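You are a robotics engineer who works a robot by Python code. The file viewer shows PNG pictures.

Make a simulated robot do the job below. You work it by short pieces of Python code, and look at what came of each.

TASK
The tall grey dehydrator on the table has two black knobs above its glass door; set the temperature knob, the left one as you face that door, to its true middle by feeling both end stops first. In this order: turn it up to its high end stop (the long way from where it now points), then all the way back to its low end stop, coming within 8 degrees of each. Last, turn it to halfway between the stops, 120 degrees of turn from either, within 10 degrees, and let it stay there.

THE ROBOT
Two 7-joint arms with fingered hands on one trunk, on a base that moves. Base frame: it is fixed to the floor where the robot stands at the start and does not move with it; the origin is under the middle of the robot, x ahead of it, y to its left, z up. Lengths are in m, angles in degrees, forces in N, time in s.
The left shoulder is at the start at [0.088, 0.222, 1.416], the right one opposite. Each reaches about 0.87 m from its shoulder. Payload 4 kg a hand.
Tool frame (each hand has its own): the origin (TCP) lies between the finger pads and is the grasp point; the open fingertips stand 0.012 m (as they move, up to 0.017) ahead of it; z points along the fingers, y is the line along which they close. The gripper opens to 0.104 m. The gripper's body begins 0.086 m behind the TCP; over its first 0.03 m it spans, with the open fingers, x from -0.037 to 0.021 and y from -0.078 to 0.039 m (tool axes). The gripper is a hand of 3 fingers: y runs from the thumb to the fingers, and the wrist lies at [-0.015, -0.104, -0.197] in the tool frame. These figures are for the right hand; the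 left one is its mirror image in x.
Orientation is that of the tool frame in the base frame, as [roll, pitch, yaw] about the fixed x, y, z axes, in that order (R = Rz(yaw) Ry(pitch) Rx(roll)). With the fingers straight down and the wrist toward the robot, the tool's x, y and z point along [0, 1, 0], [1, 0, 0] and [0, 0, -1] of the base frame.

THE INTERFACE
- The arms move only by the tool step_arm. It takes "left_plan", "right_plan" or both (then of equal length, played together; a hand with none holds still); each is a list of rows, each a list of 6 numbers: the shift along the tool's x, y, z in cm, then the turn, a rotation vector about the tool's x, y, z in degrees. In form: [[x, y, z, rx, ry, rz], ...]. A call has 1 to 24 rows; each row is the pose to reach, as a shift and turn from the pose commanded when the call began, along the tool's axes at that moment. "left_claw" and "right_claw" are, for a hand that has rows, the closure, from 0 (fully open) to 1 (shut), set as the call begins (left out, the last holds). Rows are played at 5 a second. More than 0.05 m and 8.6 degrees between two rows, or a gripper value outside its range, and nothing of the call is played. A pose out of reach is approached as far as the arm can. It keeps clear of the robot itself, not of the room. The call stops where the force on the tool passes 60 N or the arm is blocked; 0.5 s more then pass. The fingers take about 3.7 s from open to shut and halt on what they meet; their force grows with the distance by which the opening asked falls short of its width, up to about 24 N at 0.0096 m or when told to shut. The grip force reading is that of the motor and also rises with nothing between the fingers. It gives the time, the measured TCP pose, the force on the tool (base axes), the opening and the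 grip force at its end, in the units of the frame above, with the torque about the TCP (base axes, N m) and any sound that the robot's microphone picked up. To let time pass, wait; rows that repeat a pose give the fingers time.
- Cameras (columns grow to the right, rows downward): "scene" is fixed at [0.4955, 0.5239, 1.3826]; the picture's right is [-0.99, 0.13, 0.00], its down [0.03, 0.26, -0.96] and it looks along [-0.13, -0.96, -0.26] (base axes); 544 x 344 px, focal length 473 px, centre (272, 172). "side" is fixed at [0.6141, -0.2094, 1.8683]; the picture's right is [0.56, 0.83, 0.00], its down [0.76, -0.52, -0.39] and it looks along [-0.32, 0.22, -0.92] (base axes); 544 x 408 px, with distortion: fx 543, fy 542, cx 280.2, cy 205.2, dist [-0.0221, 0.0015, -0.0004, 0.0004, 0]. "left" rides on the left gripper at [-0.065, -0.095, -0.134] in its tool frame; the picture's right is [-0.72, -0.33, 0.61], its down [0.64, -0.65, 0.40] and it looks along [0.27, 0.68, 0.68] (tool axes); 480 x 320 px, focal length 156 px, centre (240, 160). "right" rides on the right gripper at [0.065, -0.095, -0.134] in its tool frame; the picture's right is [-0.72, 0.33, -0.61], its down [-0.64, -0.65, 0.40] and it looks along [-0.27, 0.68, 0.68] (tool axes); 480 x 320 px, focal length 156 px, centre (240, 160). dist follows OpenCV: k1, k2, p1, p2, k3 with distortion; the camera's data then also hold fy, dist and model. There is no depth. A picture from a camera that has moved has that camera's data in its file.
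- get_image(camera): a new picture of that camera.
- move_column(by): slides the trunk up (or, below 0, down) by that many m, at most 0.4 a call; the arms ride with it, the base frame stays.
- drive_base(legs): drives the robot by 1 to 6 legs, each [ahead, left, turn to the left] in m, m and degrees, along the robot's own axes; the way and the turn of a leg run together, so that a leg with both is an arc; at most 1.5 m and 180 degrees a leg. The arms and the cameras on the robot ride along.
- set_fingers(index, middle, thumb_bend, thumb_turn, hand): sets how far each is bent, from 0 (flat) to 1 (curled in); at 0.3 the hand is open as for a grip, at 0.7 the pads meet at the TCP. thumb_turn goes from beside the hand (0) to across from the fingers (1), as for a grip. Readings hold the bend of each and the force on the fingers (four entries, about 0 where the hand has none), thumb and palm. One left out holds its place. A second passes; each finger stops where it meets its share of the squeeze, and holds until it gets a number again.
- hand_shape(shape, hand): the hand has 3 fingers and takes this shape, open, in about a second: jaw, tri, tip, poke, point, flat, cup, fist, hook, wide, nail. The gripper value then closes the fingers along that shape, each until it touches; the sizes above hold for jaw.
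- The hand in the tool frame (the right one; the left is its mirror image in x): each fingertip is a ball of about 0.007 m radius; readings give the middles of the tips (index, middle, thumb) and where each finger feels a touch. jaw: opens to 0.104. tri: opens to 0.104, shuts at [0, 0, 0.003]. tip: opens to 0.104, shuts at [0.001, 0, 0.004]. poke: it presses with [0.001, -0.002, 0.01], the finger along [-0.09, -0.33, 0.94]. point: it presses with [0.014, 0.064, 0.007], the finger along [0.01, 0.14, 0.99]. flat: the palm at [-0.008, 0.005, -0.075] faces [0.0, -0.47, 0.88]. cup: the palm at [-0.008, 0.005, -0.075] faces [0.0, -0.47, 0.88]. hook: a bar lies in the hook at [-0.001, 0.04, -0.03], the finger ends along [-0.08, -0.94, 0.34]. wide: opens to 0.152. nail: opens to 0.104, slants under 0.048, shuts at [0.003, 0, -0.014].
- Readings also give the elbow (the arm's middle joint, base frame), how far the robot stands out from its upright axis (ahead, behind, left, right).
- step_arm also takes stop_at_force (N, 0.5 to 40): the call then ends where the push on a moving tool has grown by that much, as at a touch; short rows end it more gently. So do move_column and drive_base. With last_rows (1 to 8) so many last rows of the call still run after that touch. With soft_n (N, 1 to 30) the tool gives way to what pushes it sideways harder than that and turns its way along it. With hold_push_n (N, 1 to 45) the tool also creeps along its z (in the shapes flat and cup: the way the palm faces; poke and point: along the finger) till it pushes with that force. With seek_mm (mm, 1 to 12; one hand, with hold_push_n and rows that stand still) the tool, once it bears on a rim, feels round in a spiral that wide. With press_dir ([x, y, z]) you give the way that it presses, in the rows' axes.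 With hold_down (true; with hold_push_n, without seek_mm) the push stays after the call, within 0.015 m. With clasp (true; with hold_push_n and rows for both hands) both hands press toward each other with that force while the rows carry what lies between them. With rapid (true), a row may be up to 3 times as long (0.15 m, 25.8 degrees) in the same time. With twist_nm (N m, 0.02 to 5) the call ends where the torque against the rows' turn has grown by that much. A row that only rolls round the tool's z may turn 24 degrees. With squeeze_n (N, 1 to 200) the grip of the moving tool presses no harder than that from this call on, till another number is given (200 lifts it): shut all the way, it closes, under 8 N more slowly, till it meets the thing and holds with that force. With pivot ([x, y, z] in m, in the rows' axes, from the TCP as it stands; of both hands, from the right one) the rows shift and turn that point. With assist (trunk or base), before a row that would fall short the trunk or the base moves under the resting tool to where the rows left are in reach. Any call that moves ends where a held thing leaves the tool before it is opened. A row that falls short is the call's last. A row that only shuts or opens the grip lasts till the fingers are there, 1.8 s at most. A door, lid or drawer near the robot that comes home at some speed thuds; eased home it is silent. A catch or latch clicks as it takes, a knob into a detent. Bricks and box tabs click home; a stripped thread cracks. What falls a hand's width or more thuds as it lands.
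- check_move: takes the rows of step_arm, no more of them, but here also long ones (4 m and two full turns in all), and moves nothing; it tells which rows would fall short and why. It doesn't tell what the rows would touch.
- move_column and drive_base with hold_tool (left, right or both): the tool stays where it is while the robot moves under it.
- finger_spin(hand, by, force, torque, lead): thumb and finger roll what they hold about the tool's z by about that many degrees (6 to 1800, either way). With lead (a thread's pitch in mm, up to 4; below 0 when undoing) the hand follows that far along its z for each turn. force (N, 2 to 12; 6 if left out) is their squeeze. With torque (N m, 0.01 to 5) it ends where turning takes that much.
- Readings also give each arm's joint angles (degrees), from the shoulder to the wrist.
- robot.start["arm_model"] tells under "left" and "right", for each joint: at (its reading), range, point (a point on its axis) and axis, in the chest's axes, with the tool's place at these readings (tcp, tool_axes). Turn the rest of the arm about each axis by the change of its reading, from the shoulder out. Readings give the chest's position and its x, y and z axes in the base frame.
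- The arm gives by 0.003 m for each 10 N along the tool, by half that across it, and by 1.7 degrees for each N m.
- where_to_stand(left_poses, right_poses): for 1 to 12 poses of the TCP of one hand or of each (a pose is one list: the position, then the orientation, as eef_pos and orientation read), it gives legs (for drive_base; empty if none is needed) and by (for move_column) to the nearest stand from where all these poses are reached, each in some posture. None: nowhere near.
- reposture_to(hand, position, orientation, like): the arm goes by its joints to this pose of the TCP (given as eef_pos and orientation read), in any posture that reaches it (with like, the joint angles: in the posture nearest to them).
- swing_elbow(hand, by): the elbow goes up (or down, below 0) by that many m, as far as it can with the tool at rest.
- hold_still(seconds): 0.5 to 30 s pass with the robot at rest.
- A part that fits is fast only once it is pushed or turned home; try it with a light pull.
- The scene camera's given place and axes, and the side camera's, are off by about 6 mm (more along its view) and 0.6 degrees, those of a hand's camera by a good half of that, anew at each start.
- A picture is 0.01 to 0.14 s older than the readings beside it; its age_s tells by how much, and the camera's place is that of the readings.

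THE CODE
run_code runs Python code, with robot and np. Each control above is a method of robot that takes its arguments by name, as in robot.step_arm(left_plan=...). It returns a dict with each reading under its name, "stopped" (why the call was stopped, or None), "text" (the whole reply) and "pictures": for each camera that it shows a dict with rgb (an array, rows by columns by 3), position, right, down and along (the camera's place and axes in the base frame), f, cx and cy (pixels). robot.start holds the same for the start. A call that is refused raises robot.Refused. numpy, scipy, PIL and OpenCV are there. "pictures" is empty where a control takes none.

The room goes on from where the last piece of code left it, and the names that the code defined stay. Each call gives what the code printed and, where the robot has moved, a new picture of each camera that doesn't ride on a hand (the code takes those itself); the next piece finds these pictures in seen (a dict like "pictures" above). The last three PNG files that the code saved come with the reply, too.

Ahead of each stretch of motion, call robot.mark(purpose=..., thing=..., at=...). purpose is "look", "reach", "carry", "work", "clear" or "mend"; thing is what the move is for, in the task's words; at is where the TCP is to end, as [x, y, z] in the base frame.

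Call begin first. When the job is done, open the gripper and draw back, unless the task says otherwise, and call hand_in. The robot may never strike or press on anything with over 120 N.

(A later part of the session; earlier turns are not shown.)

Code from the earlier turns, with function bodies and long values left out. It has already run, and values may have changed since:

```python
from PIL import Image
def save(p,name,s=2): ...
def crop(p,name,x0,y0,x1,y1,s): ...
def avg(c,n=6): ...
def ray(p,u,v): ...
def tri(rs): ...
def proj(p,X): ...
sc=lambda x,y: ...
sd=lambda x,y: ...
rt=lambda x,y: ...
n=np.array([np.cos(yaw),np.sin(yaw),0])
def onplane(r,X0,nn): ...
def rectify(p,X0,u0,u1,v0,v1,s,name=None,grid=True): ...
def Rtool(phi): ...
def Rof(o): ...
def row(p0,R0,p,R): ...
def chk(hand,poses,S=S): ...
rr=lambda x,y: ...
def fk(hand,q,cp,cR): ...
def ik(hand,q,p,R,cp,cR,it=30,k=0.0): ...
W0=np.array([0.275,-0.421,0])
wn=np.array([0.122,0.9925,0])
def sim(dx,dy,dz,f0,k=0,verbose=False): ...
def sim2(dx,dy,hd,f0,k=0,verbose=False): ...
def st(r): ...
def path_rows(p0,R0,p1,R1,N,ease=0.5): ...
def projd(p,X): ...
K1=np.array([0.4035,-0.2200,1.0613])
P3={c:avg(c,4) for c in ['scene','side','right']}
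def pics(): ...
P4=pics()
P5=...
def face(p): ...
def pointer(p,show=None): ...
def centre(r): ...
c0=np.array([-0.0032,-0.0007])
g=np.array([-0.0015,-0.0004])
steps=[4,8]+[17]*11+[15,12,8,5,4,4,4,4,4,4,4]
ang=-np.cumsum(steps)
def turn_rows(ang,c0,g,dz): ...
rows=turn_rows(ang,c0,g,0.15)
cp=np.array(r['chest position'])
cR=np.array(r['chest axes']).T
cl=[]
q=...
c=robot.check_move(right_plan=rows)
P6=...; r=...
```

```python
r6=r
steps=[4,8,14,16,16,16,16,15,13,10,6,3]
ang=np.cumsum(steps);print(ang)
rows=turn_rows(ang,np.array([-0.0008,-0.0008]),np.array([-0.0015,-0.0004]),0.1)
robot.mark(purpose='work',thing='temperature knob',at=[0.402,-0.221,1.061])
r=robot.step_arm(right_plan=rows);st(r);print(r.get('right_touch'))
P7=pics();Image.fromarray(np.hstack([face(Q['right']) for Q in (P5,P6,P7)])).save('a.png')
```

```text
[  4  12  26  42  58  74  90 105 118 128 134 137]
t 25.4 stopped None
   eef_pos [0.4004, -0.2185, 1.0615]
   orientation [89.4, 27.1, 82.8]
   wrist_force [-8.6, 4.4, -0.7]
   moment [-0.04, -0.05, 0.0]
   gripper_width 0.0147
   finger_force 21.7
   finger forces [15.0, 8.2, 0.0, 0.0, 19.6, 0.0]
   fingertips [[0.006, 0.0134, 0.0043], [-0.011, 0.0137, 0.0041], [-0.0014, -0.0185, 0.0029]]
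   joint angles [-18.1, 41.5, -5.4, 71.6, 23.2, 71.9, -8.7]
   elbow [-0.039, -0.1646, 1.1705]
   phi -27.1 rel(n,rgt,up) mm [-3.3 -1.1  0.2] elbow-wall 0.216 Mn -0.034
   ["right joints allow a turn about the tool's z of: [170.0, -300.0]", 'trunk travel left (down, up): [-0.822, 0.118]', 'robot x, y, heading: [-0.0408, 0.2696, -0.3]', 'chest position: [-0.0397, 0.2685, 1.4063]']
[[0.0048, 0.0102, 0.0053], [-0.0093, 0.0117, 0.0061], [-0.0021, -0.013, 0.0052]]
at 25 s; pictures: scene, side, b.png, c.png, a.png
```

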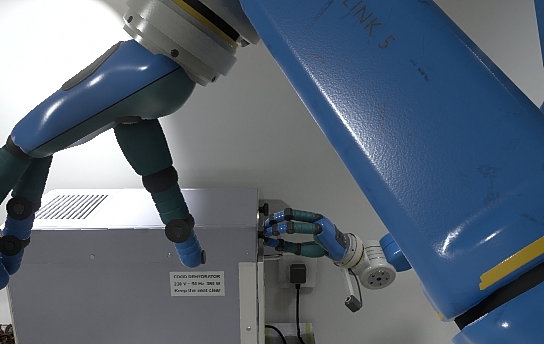

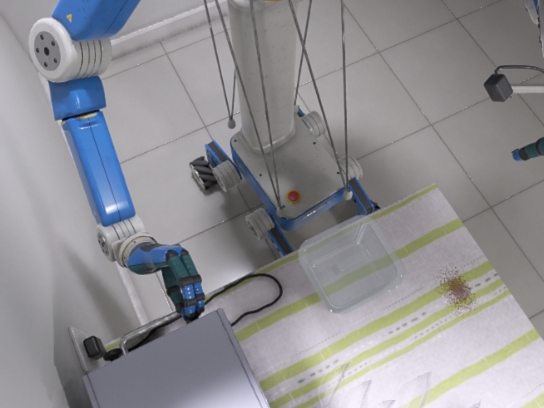

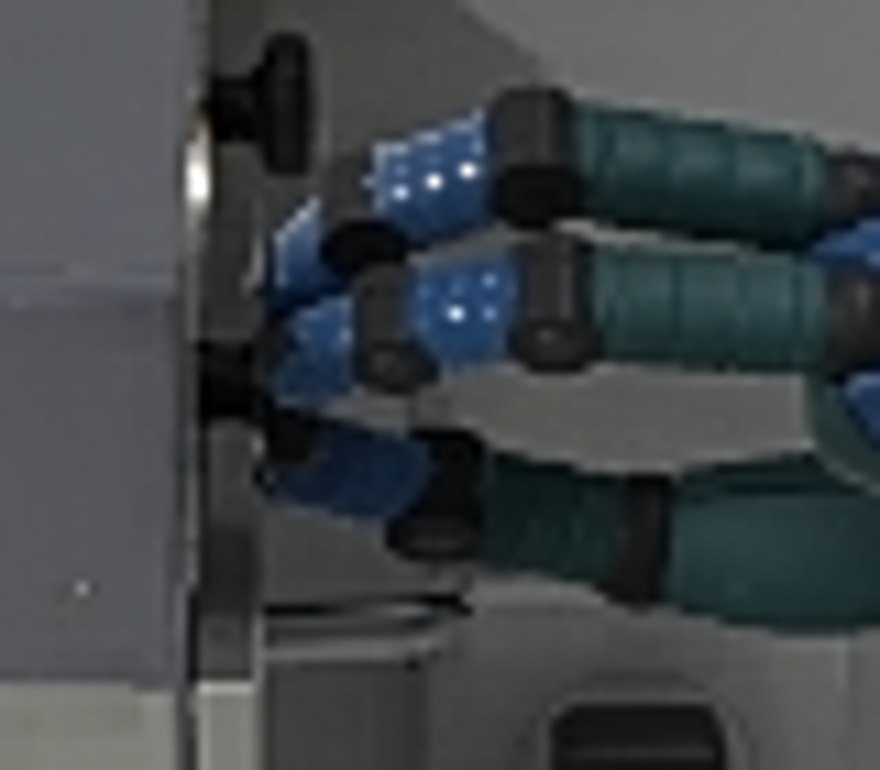

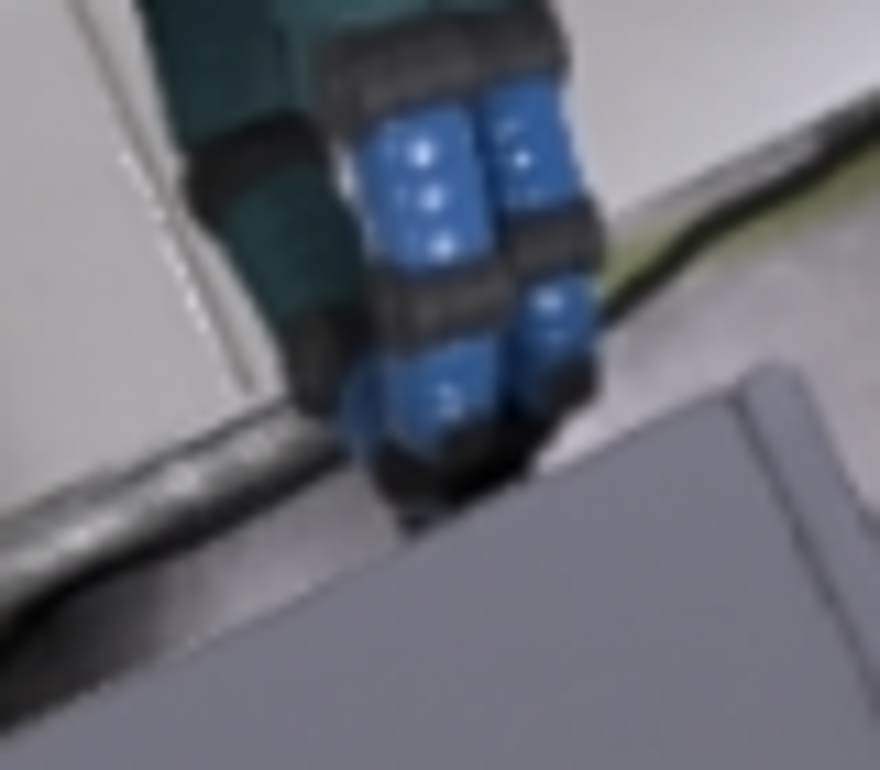

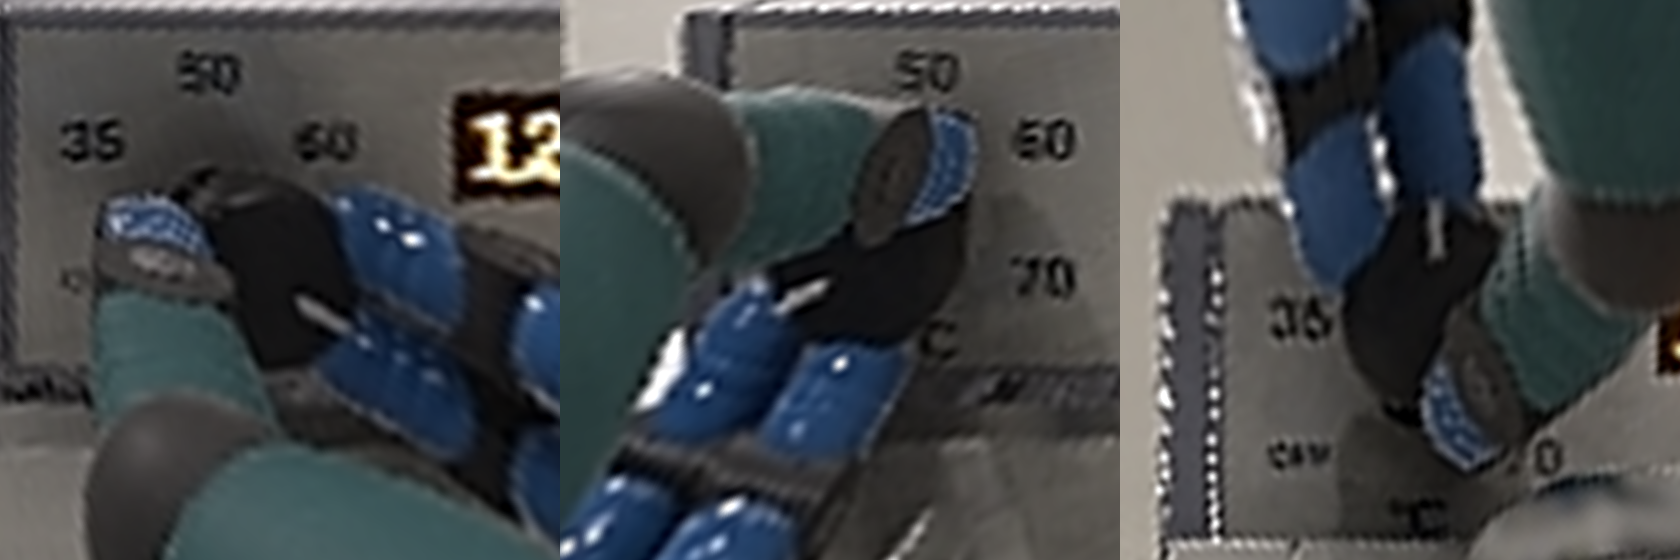

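```python
r7=r
robot.mark(purpose='clear',thing='temperature knob',at=[float(v) for v in np.round(K1-0.062*n,3)])
rows=[[0,0,z,0,0,0] for z in [-0.1,-0.2,-0.3,-0.35,-0.4,-0.45,-0.6,-1.2,-2.4,-4.0,-6.2]]
r=robot.step_arm(right_plan=rows,right_claw=0.66);st(r)
P8=pics();Image.fromarray(rectify(P8['right'],K1-0.0045*n,-50,170,-60,50,6,grid=False)).save('a.png')
```

```text
t 28.2 stopped None
   eef_pos [0.3435, -0.2119, 1.0599]
   orientation [89.5, 27.4, 82.8]
   wrist_force [0.3, 0.3, 0.4]
   moment [0.01, 0.01, 0.04]
   gripper_width 0.0344
   finger_force 0.2
   finger forces [0.0, 0.0, 0.0, 0.0, 0.1, 0.1]
   fingertips [[0.0063, 0.0252, 0.0036], [-0.0109, 0.0246, 0.0036], [-0.0001, -0.0264, 0.0031]]
   joint angles [-27.1, 41.9, -4.6, 77.5, 24.0, 75.2, -10.7]
   elbow [-0.0883, -0.1633, 1.1859]
   phi -27.4 rel(n,rgt,up) mm [-60.5  -0.9  -1.4] elbow-wall 0.211 Mn 0.009
   ["right joints allow a turn about the tool's z of: [170.0, -290.0]", 'trunk travel left (down, up): [-0.822, 0.118]', 'robot x, y, heading: [-0.0408, 0.2696, -0.3]', 'chest position: [-0.0369, 0.2679, 1.4084]']
at 28 s; pictures: scene, side, b.png, c.png, a.png
```

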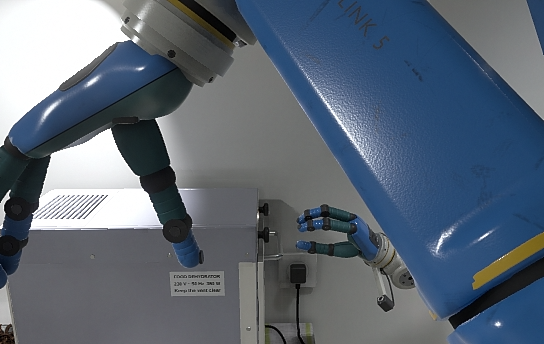

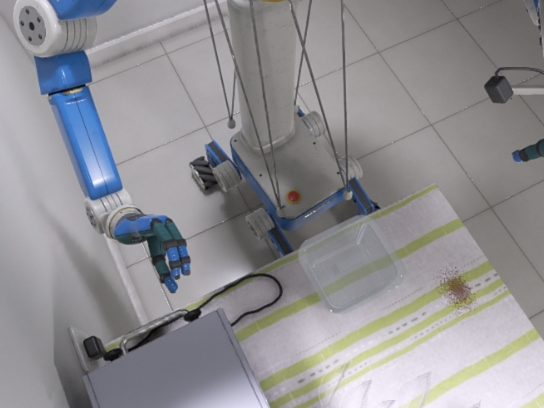

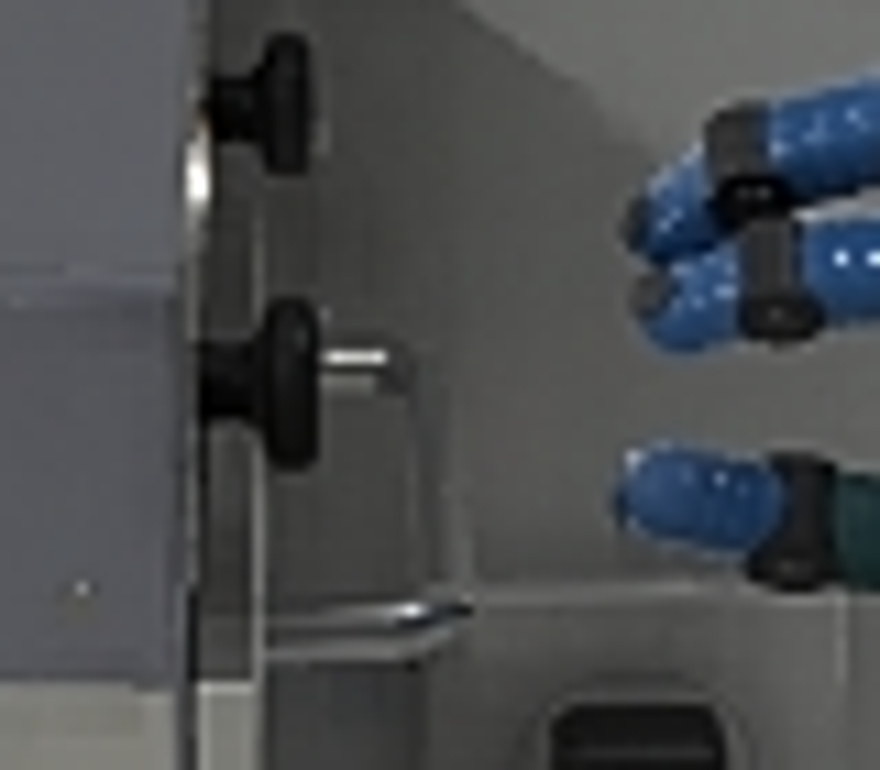

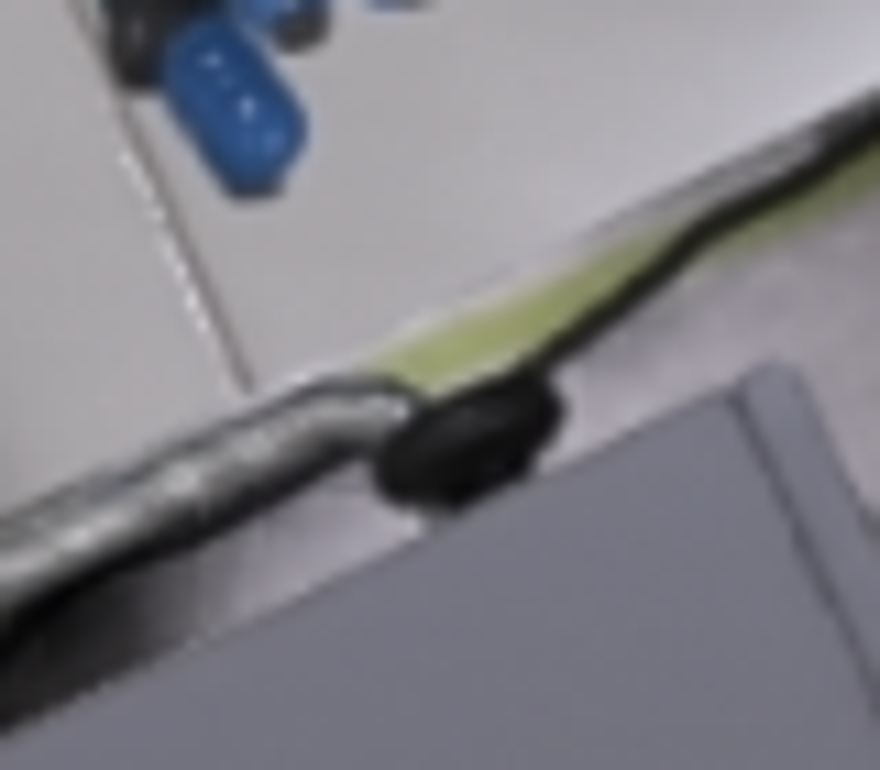

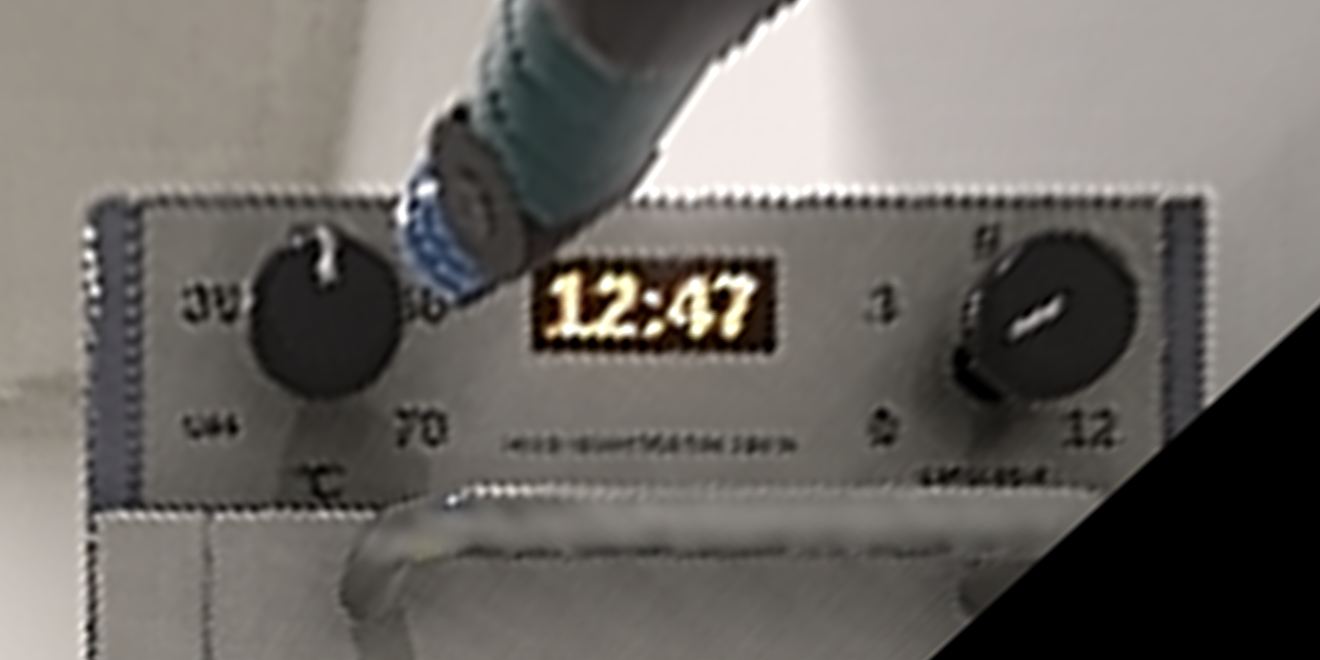

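```python
robot.mark(purpose='clear',thing='temperature knob',at=[float(v) for v in np.round(K1-0.14*n,3)])
rows=[[0,0,z,0,0,0] for z in [-0.6,-1.6,-2.8,-4.0,-5.2,-6.3,-7.2,-7.8,-8.0]]
r=robot.step_arm(right_plan=rows,right_claw=0.0);st(r)
P9={c:avg(c,6) for c in ['right']}
Image.fromarray(rectify(P9['right'],K1-0.0045*n,-50,170,-60,50,6,grid=False)).save('a.png')
```

```text
t 31.0 stopped None
   eef_pos [0.264, -0.203, 1.059]
   orientation [89.5, 27.3, 82.8]
   wrist_force [-0.4, 0.0, -0.4]
   moment [0.01, -0.02, 0.0]
   gripper_width 0.1023
   finger_force 0.0
   finger forces [0.1, 0.0, 0.0, 0.0, 0.0, 0.0]
   fingertips [[0.0062, 0.0546, 0.0044], [-0.0105, 0.0586, 0.0035], [-0.0004, -0.0591, 0.0018]]
   joint angles [-37.8, 40.8, -3.1, 81.8, 23.0, 81.4, -11.4]
   elbow [-0.1385, -0.1491, 1.2073]
   phi -27.3 rel(n,rgt,up) mm [-140.5   -0.4   -2.3] elbow-wall 0.219 Mn 0.012
   ["right joints allow a turn about the tool's z of: [330.0, -340.0]", 'trunk travel left (down, up): [-0.822, 0.118]', 'robot x, y, heading: [-0.0408, 0.2696, -0.3]', 'chest position: [-0.0365, 0.2664, 1.4052]']
at 31 s; pictures: scene, side, a.png
```

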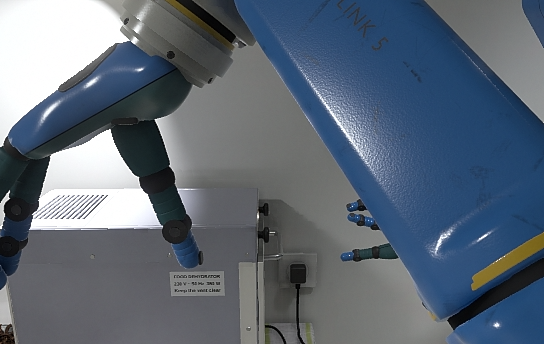

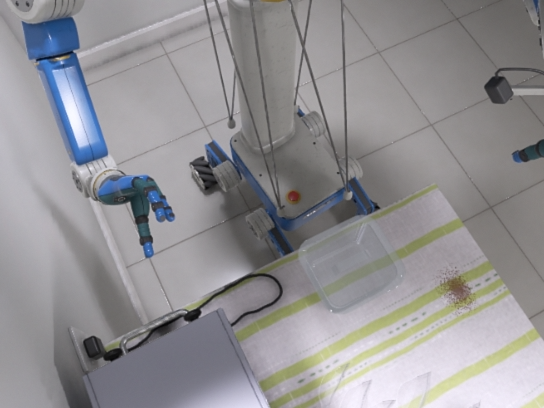

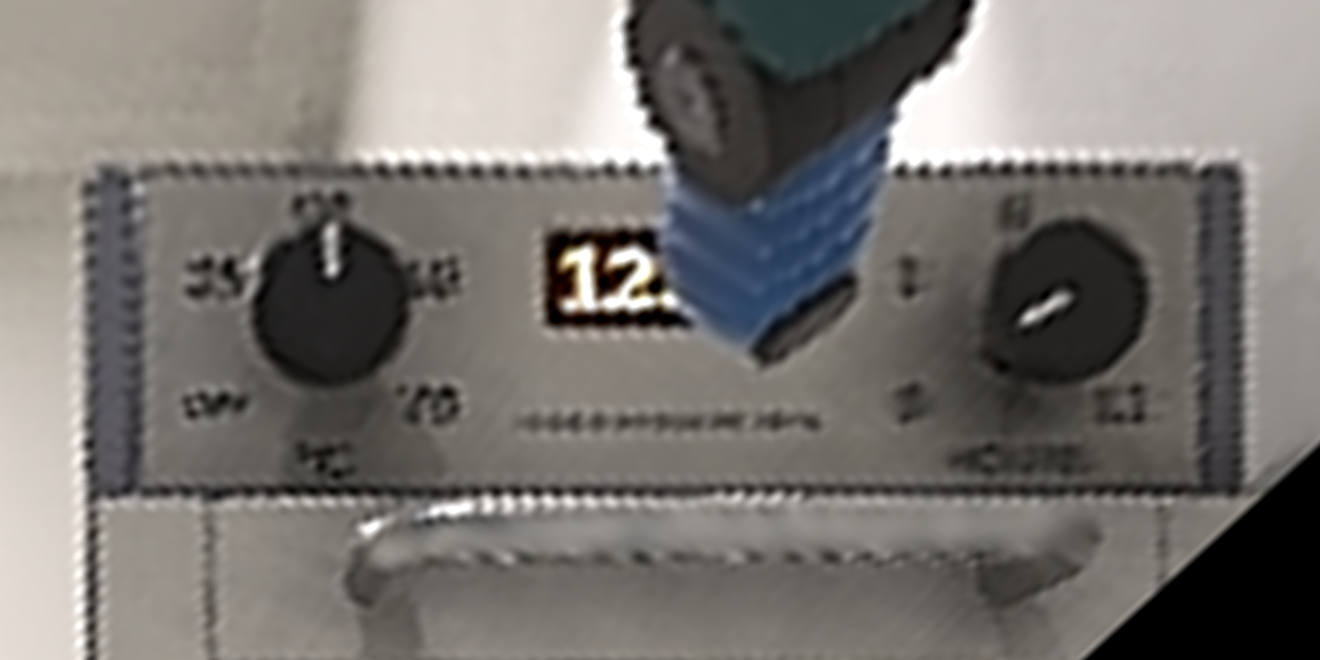

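Request:
hand_in()

```text
Handed in.
```

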